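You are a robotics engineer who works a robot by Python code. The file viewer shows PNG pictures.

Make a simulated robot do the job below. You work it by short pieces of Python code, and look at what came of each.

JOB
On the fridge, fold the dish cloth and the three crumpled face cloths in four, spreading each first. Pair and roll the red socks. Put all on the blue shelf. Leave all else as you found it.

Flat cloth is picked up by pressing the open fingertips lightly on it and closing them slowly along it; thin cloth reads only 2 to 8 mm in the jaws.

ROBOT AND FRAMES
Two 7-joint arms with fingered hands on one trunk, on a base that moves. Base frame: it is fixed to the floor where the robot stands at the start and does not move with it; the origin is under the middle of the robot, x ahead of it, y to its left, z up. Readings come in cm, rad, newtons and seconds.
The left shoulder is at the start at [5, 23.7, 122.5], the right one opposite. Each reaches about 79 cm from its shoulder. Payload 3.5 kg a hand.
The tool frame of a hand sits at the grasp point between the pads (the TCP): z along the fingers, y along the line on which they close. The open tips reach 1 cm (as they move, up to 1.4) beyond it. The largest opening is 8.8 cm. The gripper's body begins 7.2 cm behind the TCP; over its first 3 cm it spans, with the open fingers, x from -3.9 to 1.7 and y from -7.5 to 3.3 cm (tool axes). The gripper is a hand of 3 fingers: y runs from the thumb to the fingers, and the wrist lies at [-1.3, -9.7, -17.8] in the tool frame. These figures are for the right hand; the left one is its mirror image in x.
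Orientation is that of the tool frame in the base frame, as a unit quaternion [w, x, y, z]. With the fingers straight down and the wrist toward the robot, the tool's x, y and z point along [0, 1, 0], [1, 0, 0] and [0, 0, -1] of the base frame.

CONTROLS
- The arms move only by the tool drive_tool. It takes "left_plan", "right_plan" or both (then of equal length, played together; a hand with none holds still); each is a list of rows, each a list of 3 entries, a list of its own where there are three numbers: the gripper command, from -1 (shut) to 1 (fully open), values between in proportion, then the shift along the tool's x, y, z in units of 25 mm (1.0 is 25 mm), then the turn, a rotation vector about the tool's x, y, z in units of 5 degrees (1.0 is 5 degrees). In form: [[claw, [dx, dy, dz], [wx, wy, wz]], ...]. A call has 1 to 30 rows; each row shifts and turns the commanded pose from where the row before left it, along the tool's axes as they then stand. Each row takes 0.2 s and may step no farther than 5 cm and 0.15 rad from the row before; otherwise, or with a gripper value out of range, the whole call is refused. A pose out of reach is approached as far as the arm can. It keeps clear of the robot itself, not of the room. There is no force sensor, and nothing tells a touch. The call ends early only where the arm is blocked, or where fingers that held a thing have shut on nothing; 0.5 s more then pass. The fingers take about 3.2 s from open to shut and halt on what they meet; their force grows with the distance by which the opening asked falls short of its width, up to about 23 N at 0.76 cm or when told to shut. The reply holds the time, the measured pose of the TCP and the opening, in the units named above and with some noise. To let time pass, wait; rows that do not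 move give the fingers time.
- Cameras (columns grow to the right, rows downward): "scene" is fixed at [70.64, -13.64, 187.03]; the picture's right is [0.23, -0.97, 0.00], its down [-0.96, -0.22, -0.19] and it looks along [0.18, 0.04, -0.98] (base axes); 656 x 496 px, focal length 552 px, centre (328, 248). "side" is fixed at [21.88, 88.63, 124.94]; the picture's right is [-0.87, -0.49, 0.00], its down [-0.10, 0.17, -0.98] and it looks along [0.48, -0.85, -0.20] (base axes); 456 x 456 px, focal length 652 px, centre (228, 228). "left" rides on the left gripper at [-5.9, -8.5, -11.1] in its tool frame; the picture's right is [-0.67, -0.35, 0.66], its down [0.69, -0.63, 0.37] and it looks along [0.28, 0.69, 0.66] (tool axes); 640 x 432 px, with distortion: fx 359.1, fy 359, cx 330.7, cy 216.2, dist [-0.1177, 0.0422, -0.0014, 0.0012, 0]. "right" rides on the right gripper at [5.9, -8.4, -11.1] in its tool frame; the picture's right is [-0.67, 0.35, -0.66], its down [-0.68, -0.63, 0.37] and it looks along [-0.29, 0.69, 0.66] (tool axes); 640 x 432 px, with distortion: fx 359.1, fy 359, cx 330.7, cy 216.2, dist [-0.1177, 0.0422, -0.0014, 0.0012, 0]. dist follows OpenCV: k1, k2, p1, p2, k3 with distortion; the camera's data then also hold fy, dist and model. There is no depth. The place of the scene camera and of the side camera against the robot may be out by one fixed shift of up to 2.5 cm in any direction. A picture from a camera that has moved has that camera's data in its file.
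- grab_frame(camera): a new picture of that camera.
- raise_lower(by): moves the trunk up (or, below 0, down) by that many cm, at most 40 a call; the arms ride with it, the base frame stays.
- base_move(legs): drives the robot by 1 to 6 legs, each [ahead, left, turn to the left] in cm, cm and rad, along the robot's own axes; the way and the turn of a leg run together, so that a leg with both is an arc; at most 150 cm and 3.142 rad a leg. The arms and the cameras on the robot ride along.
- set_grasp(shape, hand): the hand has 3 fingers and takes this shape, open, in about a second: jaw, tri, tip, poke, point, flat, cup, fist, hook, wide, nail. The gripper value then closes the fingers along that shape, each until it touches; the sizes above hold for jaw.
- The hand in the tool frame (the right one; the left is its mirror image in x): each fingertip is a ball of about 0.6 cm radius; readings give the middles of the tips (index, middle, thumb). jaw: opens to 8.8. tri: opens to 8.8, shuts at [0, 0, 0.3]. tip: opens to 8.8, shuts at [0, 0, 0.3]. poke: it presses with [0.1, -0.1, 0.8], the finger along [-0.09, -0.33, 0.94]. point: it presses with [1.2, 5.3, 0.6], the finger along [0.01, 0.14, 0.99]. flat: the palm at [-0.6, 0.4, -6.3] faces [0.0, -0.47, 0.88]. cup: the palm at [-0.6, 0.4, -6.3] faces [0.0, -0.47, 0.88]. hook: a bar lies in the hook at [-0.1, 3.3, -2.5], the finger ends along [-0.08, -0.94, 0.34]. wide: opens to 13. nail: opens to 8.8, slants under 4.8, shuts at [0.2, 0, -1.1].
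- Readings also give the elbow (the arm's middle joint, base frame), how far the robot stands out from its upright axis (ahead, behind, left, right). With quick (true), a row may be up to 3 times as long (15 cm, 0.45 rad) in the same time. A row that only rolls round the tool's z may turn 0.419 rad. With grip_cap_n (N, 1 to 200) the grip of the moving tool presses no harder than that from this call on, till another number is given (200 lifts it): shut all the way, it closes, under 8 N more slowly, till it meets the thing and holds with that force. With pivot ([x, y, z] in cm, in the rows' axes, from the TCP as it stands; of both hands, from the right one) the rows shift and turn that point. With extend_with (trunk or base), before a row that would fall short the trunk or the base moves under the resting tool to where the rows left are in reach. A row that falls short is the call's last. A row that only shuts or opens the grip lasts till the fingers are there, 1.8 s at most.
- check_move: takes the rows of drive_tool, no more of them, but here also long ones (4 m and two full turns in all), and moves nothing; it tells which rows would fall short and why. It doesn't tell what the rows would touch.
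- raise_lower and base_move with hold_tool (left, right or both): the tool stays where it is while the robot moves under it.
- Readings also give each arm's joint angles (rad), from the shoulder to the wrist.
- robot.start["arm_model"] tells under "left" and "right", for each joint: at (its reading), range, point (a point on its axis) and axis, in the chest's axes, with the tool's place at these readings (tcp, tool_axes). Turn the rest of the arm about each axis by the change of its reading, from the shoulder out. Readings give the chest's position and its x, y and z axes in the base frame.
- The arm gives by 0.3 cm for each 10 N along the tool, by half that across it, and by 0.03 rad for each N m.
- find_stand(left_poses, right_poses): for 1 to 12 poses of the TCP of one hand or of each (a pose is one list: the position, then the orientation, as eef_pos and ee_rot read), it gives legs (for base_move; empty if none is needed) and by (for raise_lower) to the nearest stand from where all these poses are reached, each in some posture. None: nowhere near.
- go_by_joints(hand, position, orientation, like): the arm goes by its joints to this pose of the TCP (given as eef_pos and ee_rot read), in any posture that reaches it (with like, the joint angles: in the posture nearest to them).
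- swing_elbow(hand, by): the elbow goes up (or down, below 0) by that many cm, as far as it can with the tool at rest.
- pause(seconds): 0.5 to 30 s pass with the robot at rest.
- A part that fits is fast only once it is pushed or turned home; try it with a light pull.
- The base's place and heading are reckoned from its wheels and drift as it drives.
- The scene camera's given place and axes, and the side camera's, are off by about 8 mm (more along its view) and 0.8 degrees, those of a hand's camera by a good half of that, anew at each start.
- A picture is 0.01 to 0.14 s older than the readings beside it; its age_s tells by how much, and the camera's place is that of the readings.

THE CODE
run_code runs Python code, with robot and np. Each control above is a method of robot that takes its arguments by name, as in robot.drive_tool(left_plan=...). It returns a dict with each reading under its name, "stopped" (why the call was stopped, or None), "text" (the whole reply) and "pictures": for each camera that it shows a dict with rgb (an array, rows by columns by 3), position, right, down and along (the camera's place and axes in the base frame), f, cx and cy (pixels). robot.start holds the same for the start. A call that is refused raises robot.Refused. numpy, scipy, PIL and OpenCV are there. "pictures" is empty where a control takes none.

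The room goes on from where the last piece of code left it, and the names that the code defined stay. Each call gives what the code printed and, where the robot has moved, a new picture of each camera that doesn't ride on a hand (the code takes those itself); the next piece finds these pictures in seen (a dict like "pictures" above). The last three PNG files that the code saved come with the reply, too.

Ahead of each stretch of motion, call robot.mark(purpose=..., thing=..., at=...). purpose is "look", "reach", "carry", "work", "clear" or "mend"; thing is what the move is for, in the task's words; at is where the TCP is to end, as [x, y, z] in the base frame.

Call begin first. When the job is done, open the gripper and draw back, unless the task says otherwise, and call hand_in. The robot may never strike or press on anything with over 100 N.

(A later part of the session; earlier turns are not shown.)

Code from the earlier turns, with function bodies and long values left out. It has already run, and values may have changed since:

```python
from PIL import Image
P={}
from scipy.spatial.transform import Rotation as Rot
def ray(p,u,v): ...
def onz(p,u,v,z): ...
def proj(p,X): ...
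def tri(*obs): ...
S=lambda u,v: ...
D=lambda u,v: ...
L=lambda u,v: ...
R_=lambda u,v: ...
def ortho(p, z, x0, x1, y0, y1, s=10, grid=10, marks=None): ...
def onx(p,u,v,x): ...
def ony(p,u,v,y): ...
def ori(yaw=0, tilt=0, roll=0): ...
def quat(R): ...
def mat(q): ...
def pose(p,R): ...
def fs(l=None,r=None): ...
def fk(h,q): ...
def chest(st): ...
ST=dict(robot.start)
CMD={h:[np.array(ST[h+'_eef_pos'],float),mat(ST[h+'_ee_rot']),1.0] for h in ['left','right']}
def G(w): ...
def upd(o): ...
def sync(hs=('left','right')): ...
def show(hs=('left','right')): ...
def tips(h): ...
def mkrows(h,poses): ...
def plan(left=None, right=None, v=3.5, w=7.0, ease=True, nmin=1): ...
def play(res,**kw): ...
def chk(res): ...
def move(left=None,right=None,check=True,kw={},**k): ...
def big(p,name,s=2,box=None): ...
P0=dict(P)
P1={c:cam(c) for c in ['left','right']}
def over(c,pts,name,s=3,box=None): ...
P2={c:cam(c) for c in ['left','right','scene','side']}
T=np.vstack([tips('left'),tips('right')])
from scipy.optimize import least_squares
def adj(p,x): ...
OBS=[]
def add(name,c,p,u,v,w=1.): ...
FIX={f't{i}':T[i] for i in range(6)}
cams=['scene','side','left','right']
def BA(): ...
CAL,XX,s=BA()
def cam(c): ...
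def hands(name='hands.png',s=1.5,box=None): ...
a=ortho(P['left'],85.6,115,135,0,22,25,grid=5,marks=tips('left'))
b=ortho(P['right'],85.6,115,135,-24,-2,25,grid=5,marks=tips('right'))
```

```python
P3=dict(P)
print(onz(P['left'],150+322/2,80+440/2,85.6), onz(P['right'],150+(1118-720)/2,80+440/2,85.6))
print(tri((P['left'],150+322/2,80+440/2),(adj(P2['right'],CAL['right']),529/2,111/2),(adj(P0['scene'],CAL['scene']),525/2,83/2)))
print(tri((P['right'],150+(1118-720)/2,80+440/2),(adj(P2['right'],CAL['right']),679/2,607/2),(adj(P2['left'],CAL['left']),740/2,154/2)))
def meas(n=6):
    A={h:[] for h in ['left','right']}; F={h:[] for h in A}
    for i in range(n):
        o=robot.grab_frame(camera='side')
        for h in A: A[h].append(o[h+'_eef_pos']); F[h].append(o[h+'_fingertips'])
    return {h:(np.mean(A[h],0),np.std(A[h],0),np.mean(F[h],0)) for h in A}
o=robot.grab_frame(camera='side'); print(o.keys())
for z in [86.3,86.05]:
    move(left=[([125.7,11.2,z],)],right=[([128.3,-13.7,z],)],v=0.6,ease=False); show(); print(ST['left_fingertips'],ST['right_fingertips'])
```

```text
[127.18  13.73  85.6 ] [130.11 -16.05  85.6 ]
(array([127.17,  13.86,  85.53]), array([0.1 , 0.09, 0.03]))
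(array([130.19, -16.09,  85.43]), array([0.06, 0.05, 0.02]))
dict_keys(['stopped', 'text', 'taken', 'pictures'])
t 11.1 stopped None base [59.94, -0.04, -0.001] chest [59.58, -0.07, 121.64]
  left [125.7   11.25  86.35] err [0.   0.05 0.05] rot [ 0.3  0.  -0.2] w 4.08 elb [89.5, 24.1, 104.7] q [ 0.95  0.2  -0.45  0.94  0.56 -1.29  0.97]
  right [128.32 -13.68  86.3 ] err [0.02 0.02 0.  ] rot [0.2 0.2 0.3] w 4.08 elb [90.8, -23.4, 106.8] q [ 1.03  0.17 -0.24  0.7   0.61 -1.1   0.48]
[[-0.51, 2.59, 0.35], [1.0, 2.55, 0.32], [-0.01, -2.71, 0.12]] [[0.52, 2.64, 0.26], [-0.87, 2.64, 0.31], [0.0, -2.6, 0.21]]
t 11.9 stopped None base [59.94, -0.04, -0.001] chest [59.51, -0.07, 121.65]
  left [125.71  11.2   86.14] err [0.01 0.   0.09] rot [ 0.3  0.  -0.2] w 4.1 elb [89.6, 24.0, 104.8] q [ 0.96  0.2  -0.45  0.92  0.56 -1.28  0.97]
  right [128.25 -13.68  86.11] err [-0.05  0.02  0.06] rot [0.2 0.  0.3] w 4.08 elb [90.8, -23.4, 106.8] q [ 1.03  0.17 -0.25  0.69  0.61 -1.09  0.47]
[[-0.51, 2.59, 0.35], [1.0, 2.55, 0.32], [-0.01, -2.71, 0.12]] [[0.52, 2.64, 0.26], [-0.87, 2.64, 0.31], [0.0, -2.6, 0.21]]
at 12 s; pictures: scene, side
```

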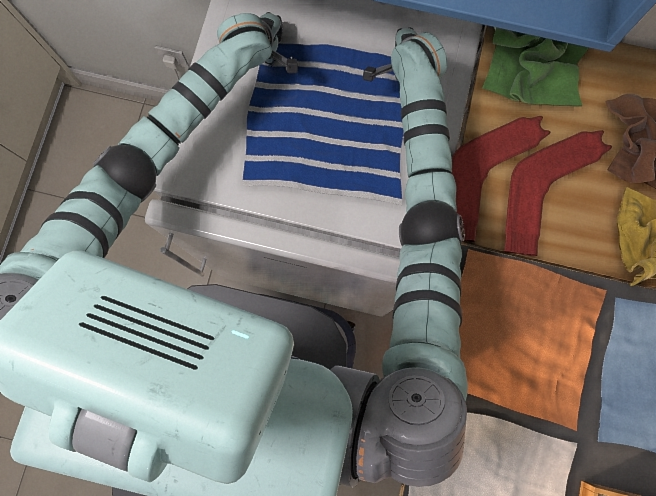

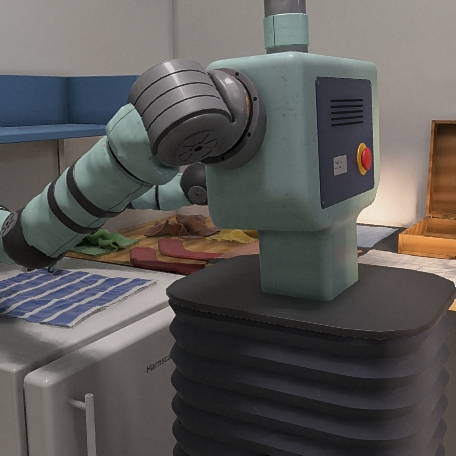

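```python
for z in [85.8]:
    move(left=[([125.7,11.2,z],)],right=[([128.3,-13.7,z],)],v=0.6,ease=False); show(); print(ST['left_fingertips'],ST['right_fingertips'])
hands(s=2,box=(150,80,510,432))
```

```text
t 12.3 stopped None base [59.94, -0.04, -0.001] chest [59.44, -0.08, 121.66]
  left [125.64  11.21  86.12] err [-0.06  0.01  0.32] rot [ 0.2  0.  -0.2] w 4.1 elb [89.5, 24.0, 104.7] q [ 0.96  0.2  -0.45  0.92  0.56 -1.28  0.97]
  right [128.21 -13.73  85.97] err [-0.09 -0.03  0.17] rot [0.2 0.  0.3] w 4.08 elb [90.8, -23.4, 106.8] q [ 1.03  0.17 -0.25  0.69  0.61 -1.08  0.47]
[[-0.55, 2.7, 0.31], [1.0, 2.55, 0.32], [-0.01, -2.71, 0.12]] [[0.52, 2.64, 0.26], [-0.87, 2.64, 0.31], [0.0, -2.6, 0.21]]
at 12 s; pictures: scene, side, hands.png
```

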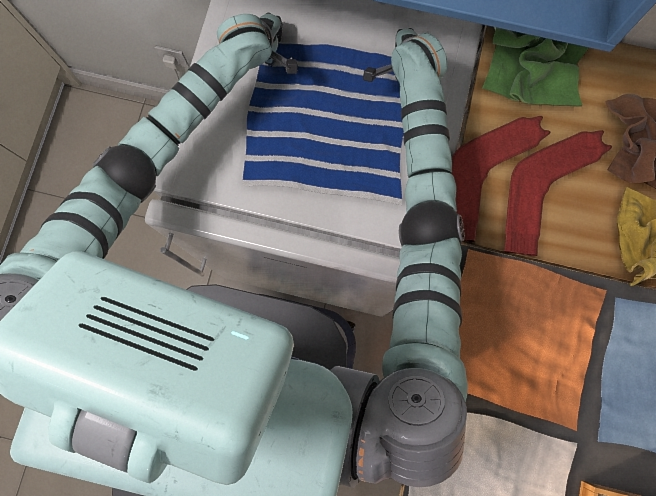

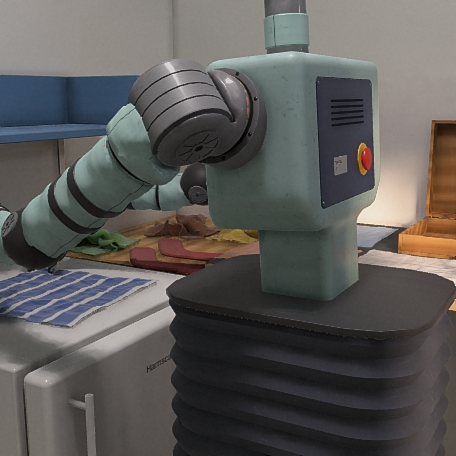

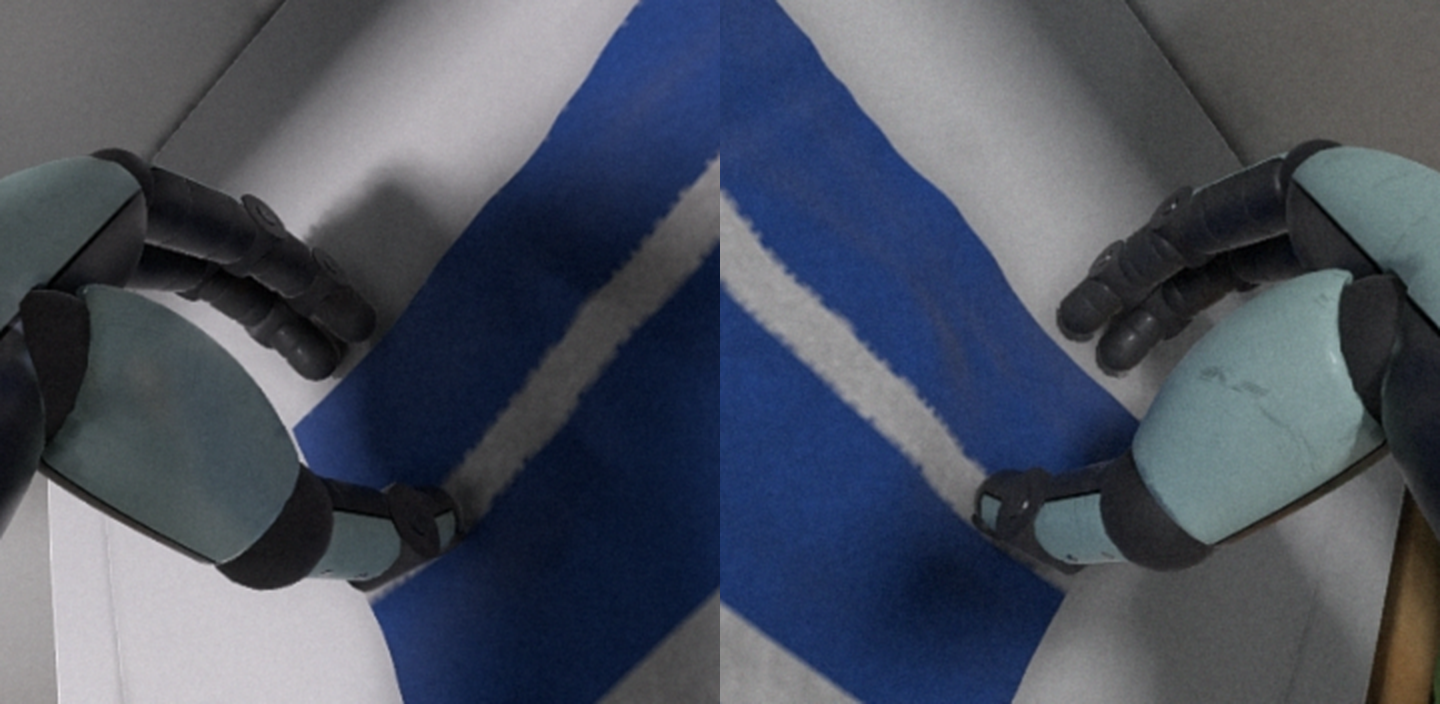

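```python
def grip(ws,hs=('left','right'),dz=None,**kw):
    res={}
    for h in hs:
        p,Rr,g=CMD[h]; q=p+np.array([0,0,(dz or {}).get(h,0)])
        res[h]=[(q,Rr,G(w)) for w in ws]
    return play(res,**kw)
robot.mark(purpose='reach',thing='dish cloth',at=[125.7,11.2,86])
grip([3.6,3.2,2.8,2.4,2.0,1.6,0,0],dz={'left':.17,'right':.07}); show(); print(ST['left_fingertips'],ST['right_fingertips'])
hands(s=2,box=(150,80,510,432))
```

```text
t 15.7 stopped None base [59.94, -0.04, -0.001] chest [59.53, -0.05, 121.65]
  left [125.69  11.25  86.08] err [-0.01  0.05  0.11] rot [ 0.3  0.  -0.2] w 0.84 elb [89.5, 24.0, 104.7] q [ 0.96  0.2  -0.45  0.93  0.56 -1.28  0.97]
  right [128.24 -13.64  85.94] err [-0.06  0.06  0.07] rot [0.2 0.  0.3] w 0.64 elb [90.8, -23.3, 106.71] q [ 1.03  0.17 -0.25  0.69  0.61 -1.09  0.47]
[[-0.57, 0.98, 0.26], [0.9, 0.49, -0.02], [-0.26, -0.03, -0.15]] [[0.21, 0.71, 0.18], [-0.88, 0.63, 0.19], [-0.18, 0.11, -0.18]]
at 16 s; pictures: scene, side, hands.png
```

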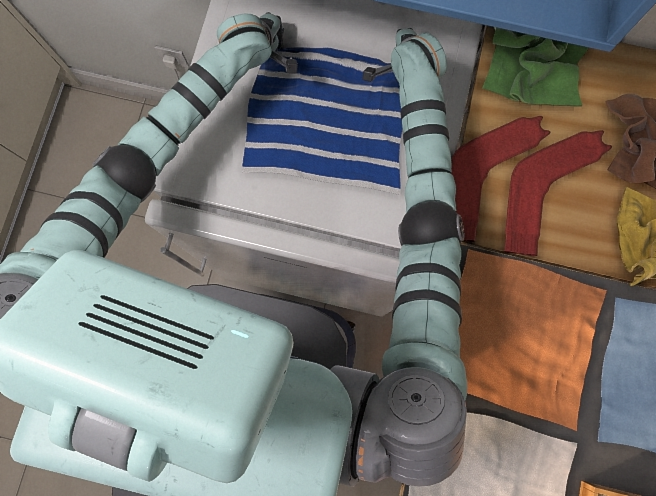

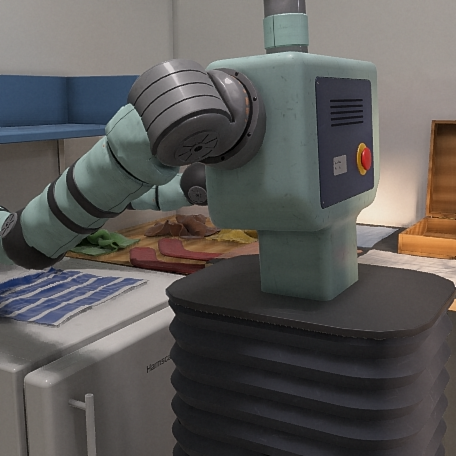

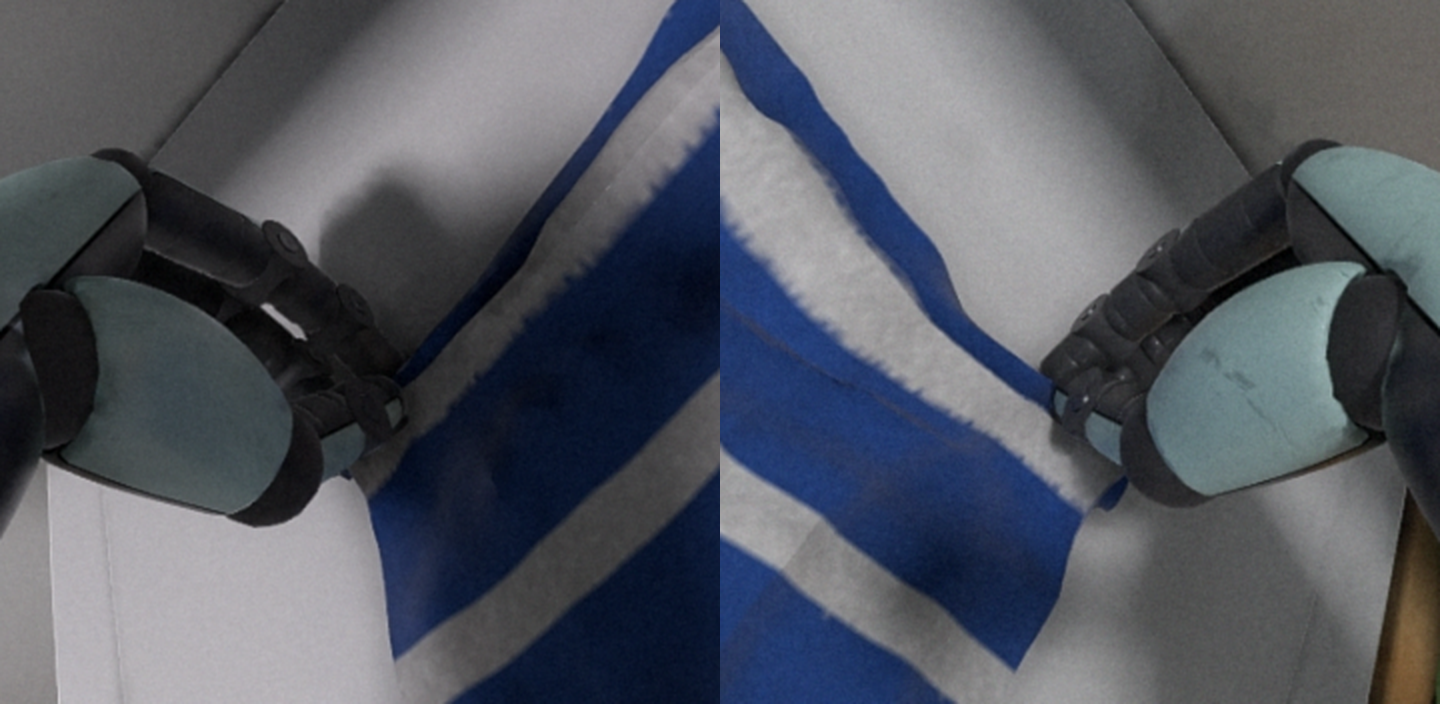

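```python
def top(name='o.png',z=85.6,x0=88,x1=142,y0=-32,y1=30,s=18,marks=None,new=True):
    if new: cam('scene')
    ortho(P['scene'],z,x0,x1,y0,y1,s,grid=5,marks=None if marks is None else list(marks)).save(name)
top('o0.png')
robot.mark(purpose='work',thing='dish cloth',at=[101,8.5,87])
move(left=[([124.5,11.1,89.5],ori(3,4)),([121.5,10.8,92.5],ori(3,10))],right=[([127.1,-13.8,89.5],ori(8,4)),([124.1,-14.1,92.5],ori(8,10))],v=1.5); show(); print(ST['left_fingertips'],ST['right_fingertips'])
hands(s=1.2)
big(cam('side'),'side.png',5,(0,200,230,350))
```

```text
t 19.0 stopped None base [59.94, -0.04, -0.001] chest [59.5, -0.07, 121.72]
  left [121.42  10.79  92.52] err [-0.08 -0.01  0.02] rot [ 0.   0.2 -0.3] w 0.16 elb [85.6, 26.9, 100.5] q [ 0.76  0.24 -0.42  1.47  0.48 -1.54  1.12]
  right [124.02 -14.04  92.46] err [-0.08  0.06 -0.04] rot [ 0.1  0.1 -0.2] w 0.0 elb [85.8, -27.6, 100.9] q [ 0.76  0.25 -0.25  1.36  0.58 -1.35  0.69]
[[-0.4, 0.97, 0.26], [0.89, 0.46, 0.1], [-0.03, 0.06, 0.0]] [[0.75, 0.06, 0.31], [-0.88, 0.5, 0.28], [-0.18, 0.0, -0.11]]
at 19 s; pictures: scene, side, o0.png, hands.png, side.png
```

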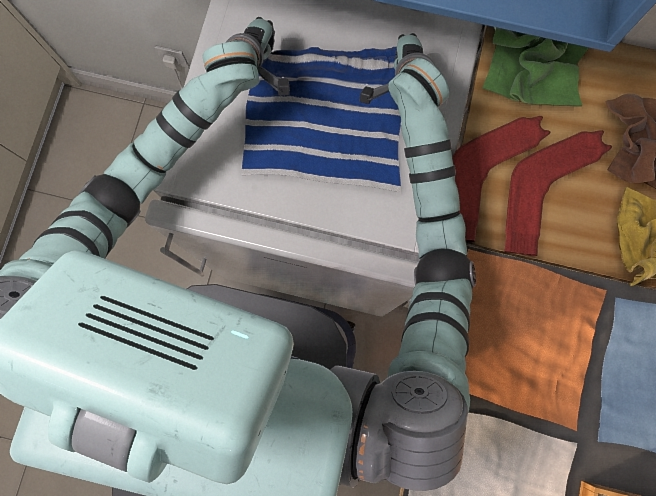

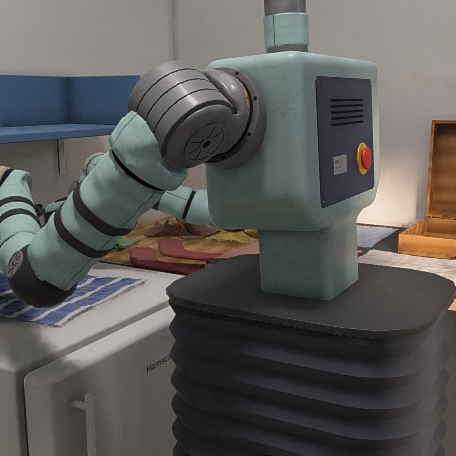

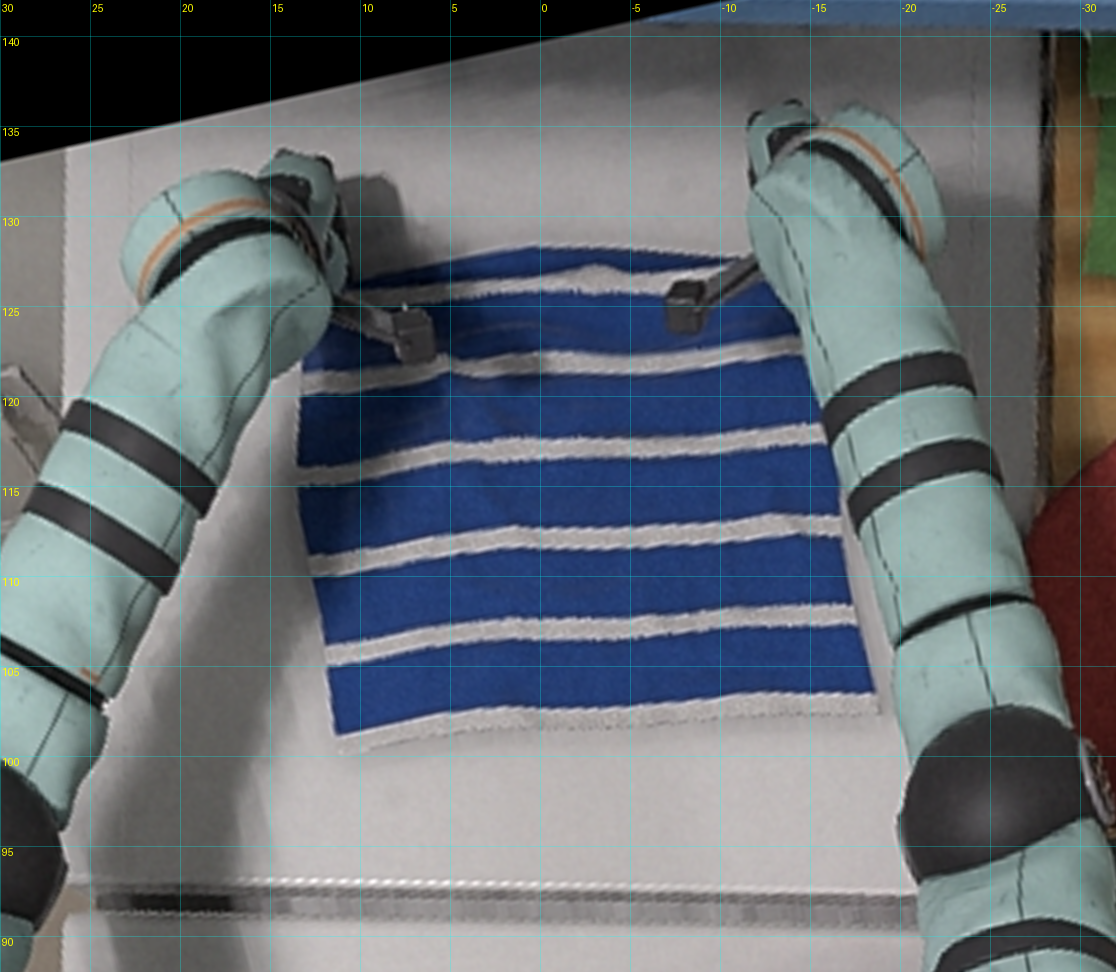

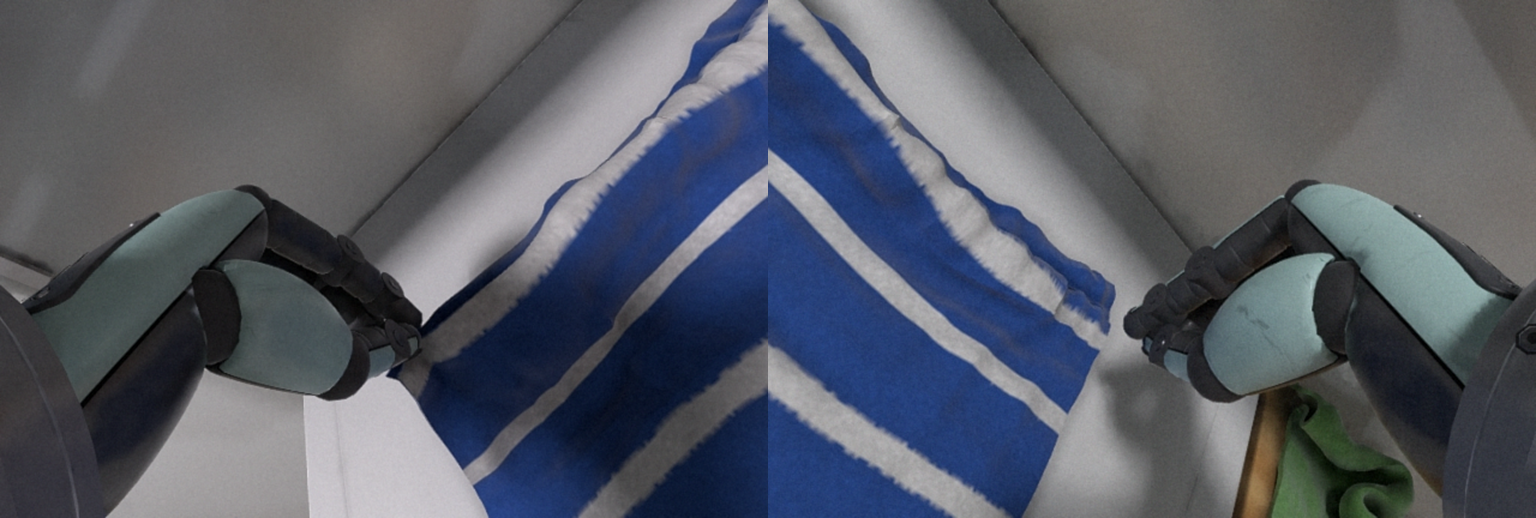

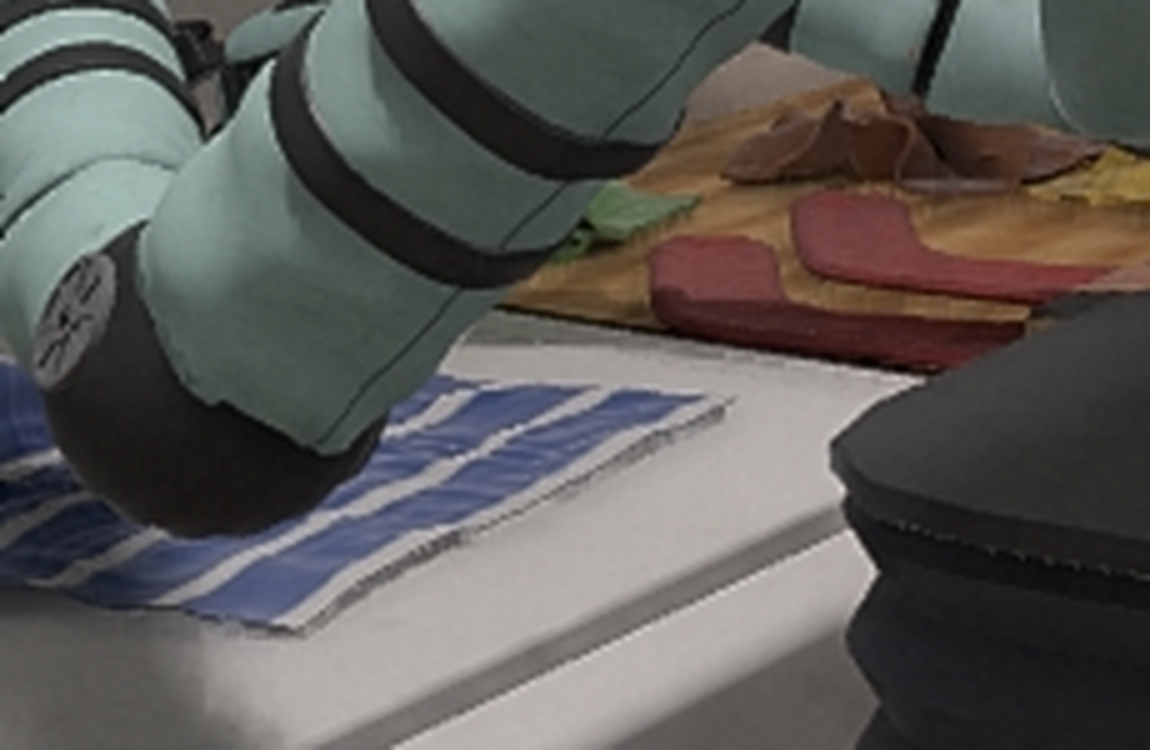

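```python
big(P['right'],'r.png',3.5,(0,0,400,330)); big(P['left'],'l.png',3.5,(280,0,640,380))
big(cam('scene'),'s.png',7,(235,20,425,120))
```

```text
at 19 s; pictures: r.png, l.png, s.png
```

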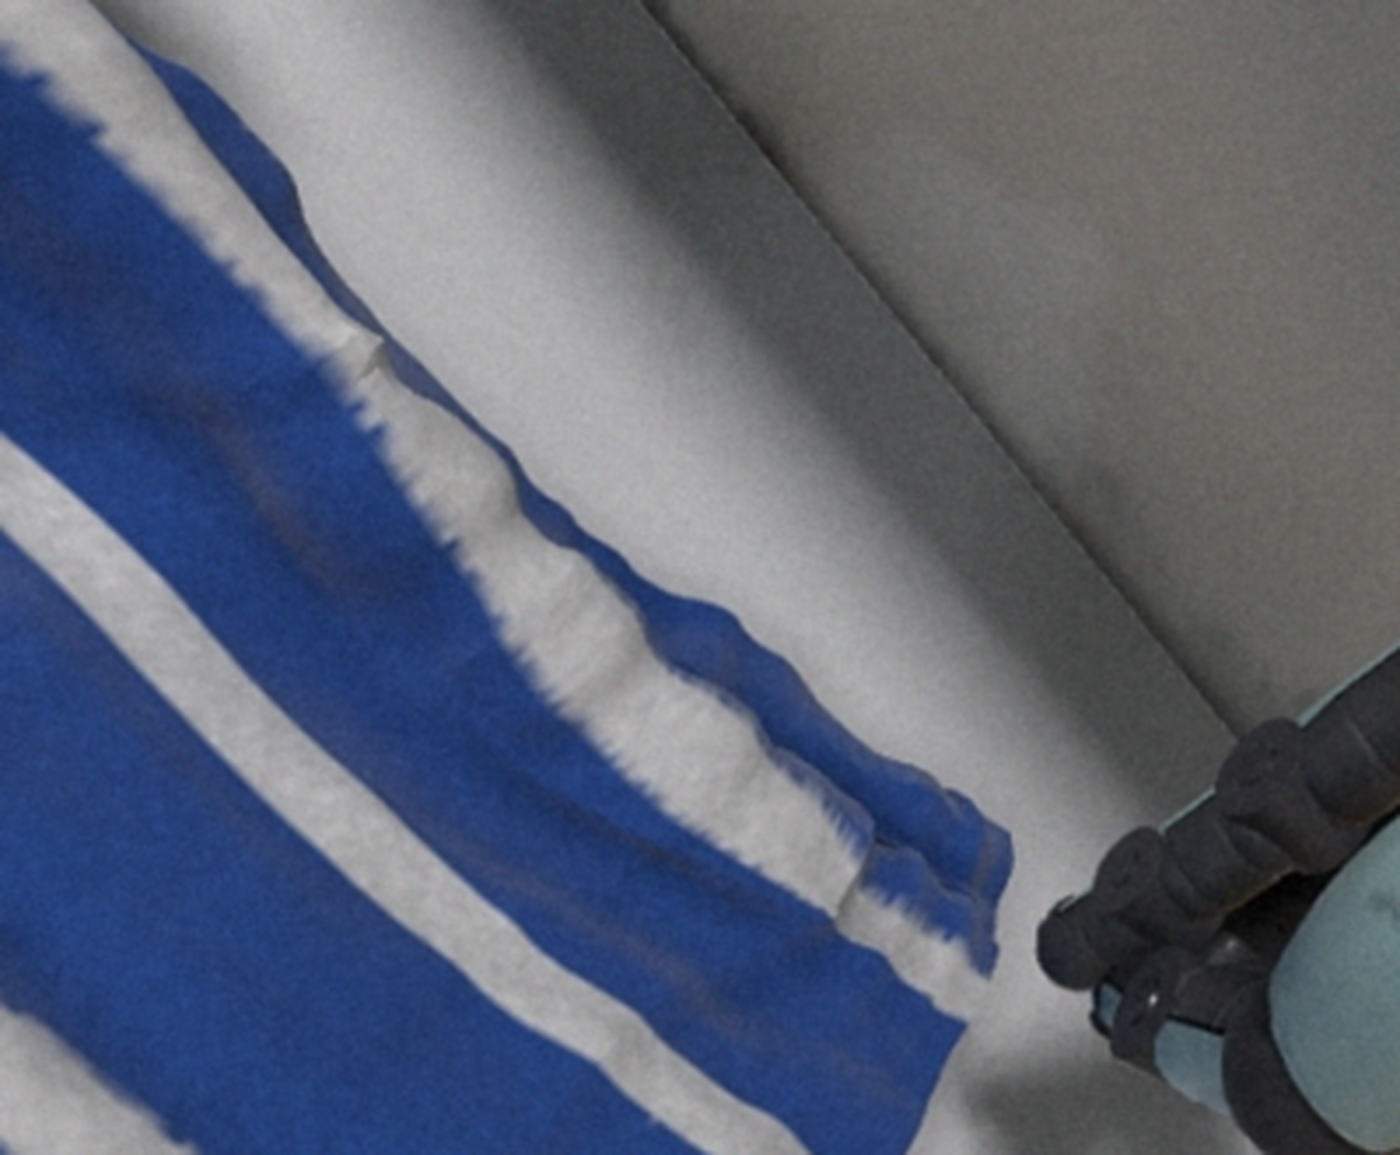

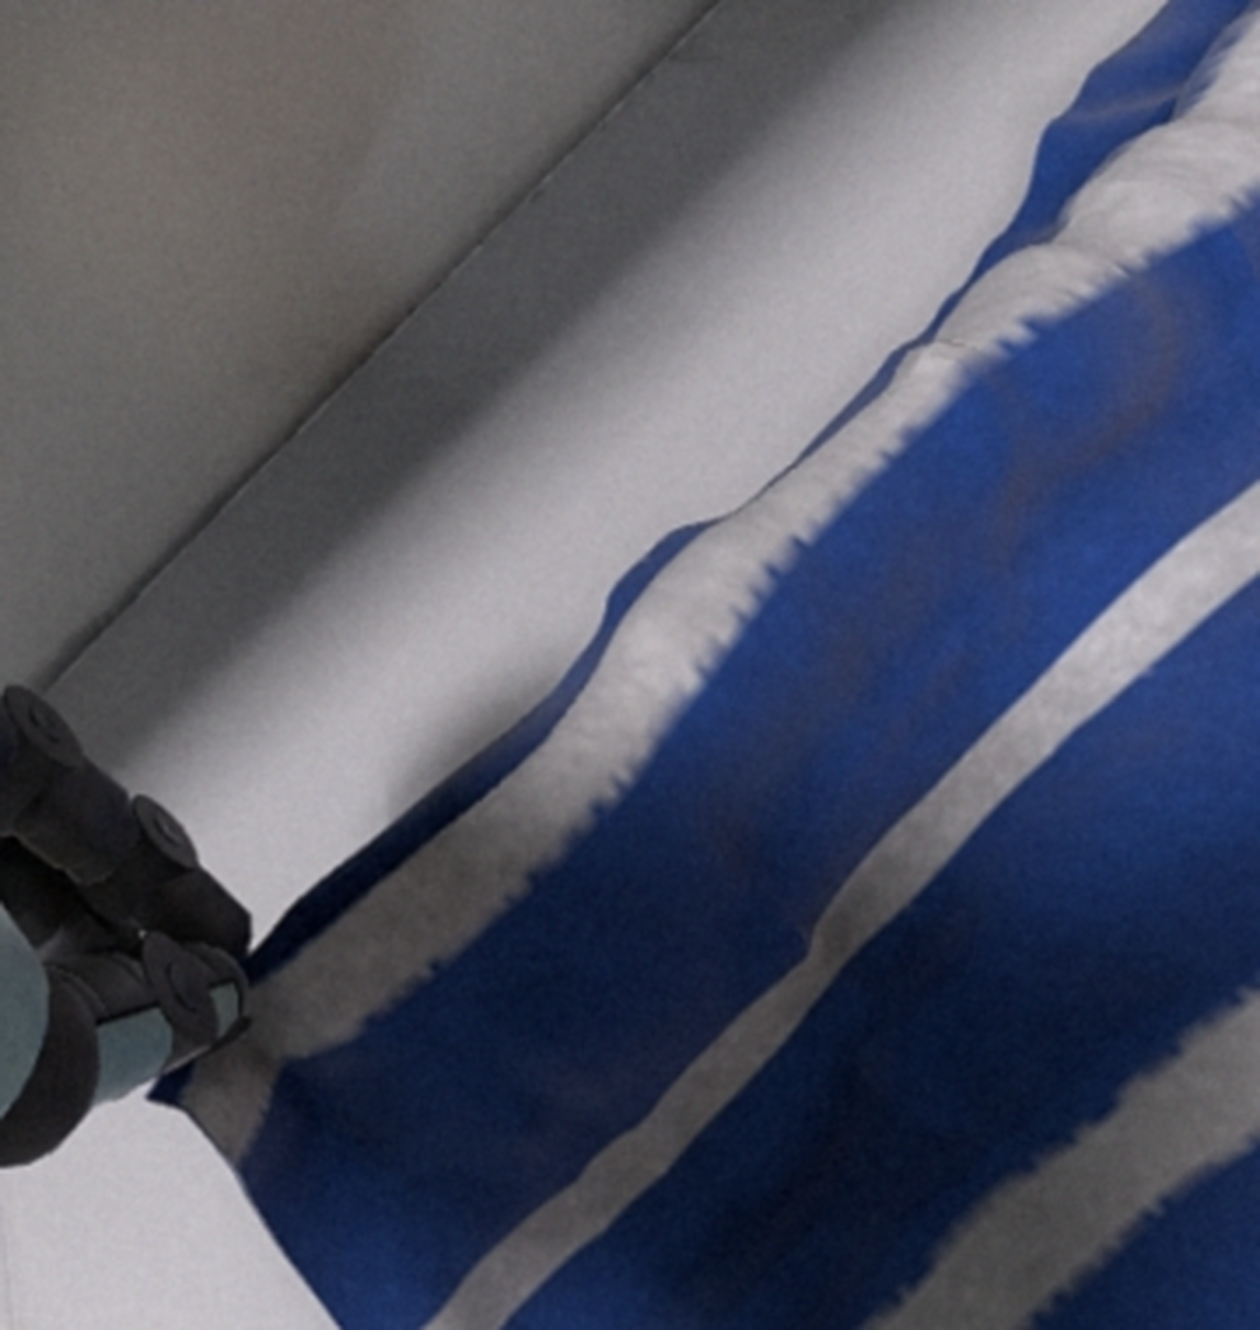

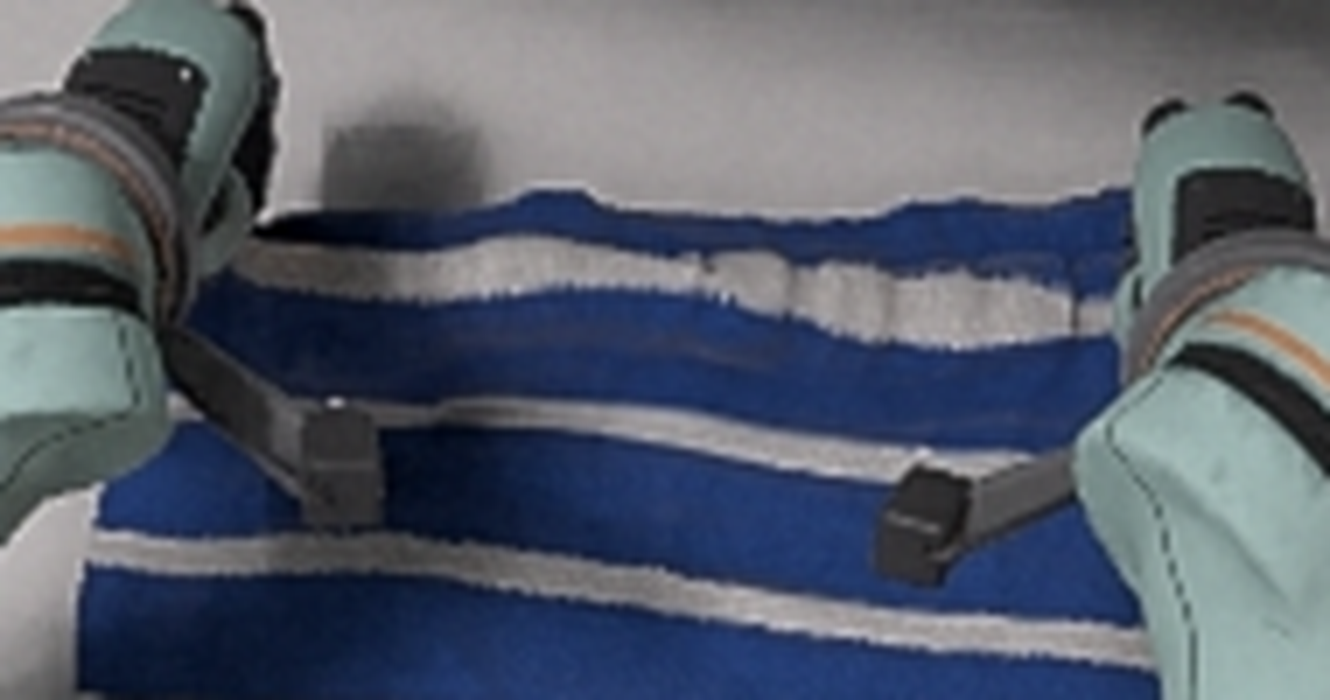

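```python
for uv in [(1010,835),(910,765),(720,605),(965,1022),(905,1150)]: print(onz(P['right'],uv[0]/3.5,uv[1]/3.5,85.6))
robot.mark(purpose='mend',thing='dish cloth',at=[124.8,-12.3,86])
move(right=[([124.6,-12.6,89.5],ori(42),G(5.5)),([124.8,-12.3,87.5],)],v=0.8,w=5); show(['right'])
cam('right')
ortho(P['right'],85.6,115,135,-24,-2,35,grid=5,marks=list(tips('right'))).save('o.png'); print(tips('right'))
```

```text
[132.39 -13.21  85.6 ]
[131.48 -10.76  85.6 ]
[130.38  -6.18  85.6 ]
[128.01 -14.75  85.6 ]
[125.14 -15.18  85.6 ]
t 21.8 stopped None base [59.94, -0.04, -0.001] chest [59.53, -0.07, 121.72]
  right [124.74 -12.21  87.49] err [-0.06  0.09 -0.01] rot [ 0.2 -0.1 -0.2] w 5.28 elb [90.1, -26.5, 106.0] q [ 0.98  0.27 -0.28  0.84  1.15 -1.25 -0.17]
[[126.88  -9.55  87.25]
 [127.96 -10.75  87.16]
 [122.15 -14.47  87.3 ]]
at 22 s; pictures: scene, side, o.png
```

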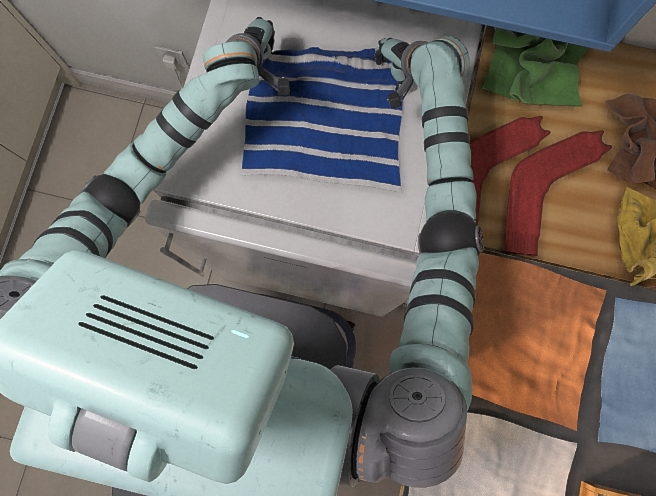

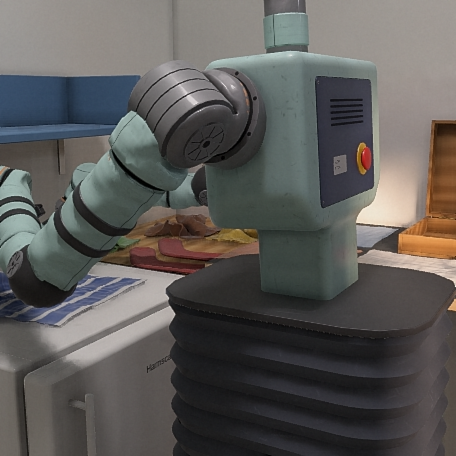

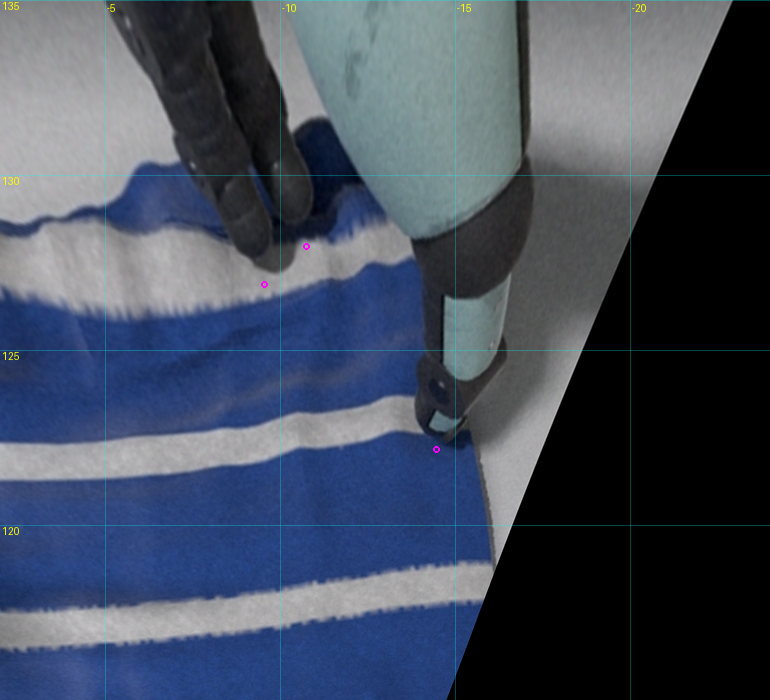

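```python
move(right=[([126.6,-11.7,87.0],),([126.7,-11.7,85.95],)],v=0.7,w=5); show(['right'])
grip([5.1,4.7,4.3,3.9,3.5,3.1,2.7,2.3,1.9],hs=['right']); show(['right']); print(ST['right_fingertips'])
big(cam('right'),'r0.png',3,(150,100,510,432))
grip([1.5,0,0],hs=['right']); show(['right']); print(ST['right_fingertips'])
big(cam('right'),'r.png',3,(150,100,510,432))
```

```text
t 23.2 stopped None base [59.94, -0.04, -0.001] chest [59.5, -0.05, 121.72]
  right [126.79 -11.58  85.99] err [0.09 0.12 0.04] rot [ 0.2 -0.1 -0.2] w 5.26 elb [92.2, -23.5, 109.4] q [ 1.12  0.21 -0.27  0.49  1.16 -1.08 -0.38]
t 26.5 stopped None base [59.94, -0.04, -0.001] chest [59.54, -0.07, 121.72]
  right [126.8  -11.61  85.93] err [ 0.1   0.09 -0.02] rot [ 0.2 -0.1 -0.2] w 1.64 elb [92.2, -23.5, 109.4] q [ 1.12  0.21 -0.27  0.49  1.16 -1.08 -0.38]
[[0.47, 1.17, 0.23], [-0.95, 1.47, 0.21], [0.03, -0.99, 0.09]]
t 29.0 stopped None base [59.94, -0.04, -0.001] chest [59.52, -0.07, 121.72]
  right [126.66 -11.68  85.98] err [-0.04  0.02  0.03] rot [ 0.2 -0.1 -0.2] w 0.36 elb [92.0, -23.8, 109.1] q [ 1.11  0.21 -0.27  0.52  1.16 -1.09 -0.36]
[[0.46, 0.57, 0.34], [-0.89, 0.49, 0.16], [-0.11, -0.14, -0.04]]
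at 29 s; pictures: scene, side, r0.png, r.png
```

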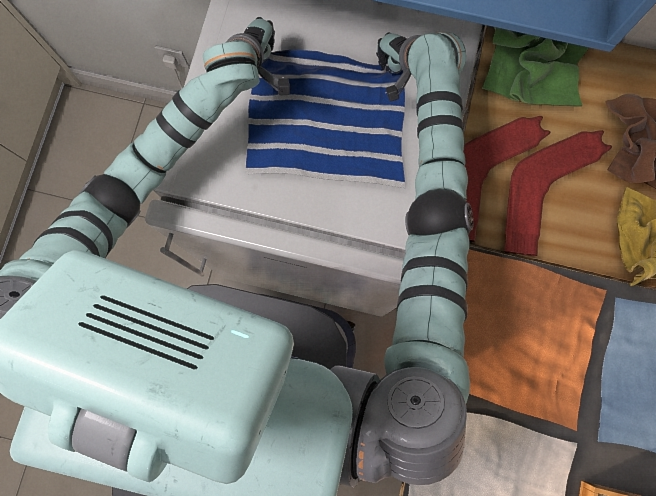

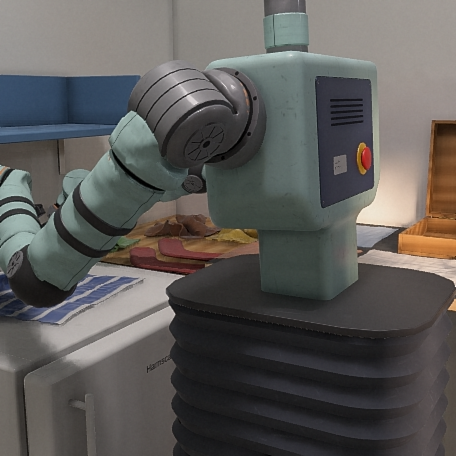

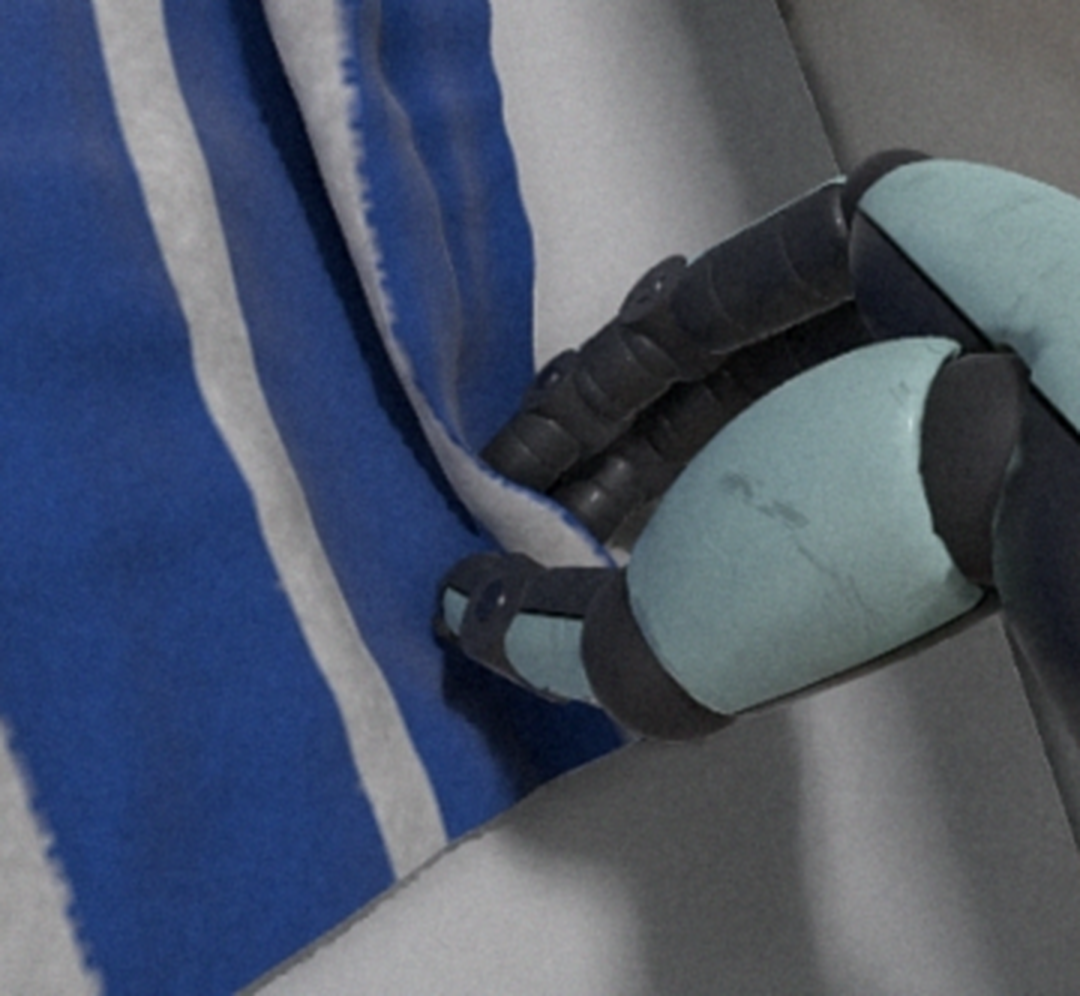

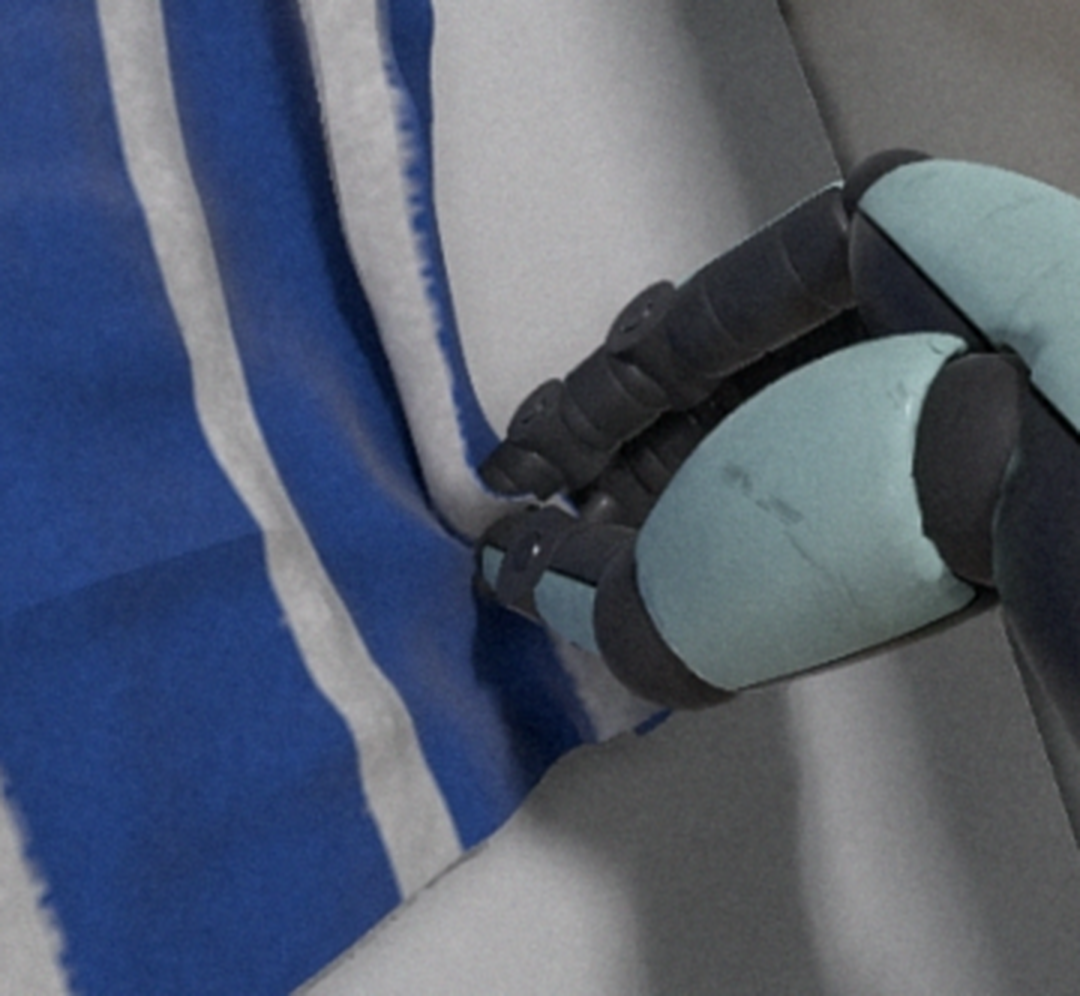

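```python
def RY(a): return Rot.from_euler('y',-a,degrees=True).as_matrix()   # a>0: fingers toward +x
def RX(a): return Rot.from_euler('x',a,degrees=True).as_matrix()    # a>0: fingers toward +y
def RZ(a): return Rot.from_euler('z',a,degrees=True).as_matrix()
robot.mark(purpose='work',thing='dish cloth',at=[104,-15,87])
move(right=[([126,-11.8,89],RY(3)@ori(38)),([123.5,-12.3,92.5],RY(10)@ori(25))],v=1.2); show(); print(ST['right_fingertips'])
hands(s=1.2); top()
```

```text
t 31.9 stopped None base [59.94, -0.04, -0.001] chest [59.5, -0.08, 121.72]
  left [121.41  10.78  92.52] err [-0.09 -0.02  0.02] rot [ 0.   0.2 -0.3] w 0.16 elb [85.6, 26.9, 100.5] q [ 0.76  0.24 -0.42  1.47  0.48 -1.54  1.12]
  right [123.46 -12.24  92.52] err [-0.04  0.06  0.02] rot [ 0.1 -0.1  0.2] w 0.28 elb [86.4, -28.7, 101.7] q [ 0.79  0.3  -0.3   1.34  0.8  -1.3   0.37]
[[0.58, 0.64, 0.3], [-0.98, 0.49, 0.21], [-0.11, -0.14, -0.04]]
at 32 s; pictures: scene, side, hands.png, o.png
```

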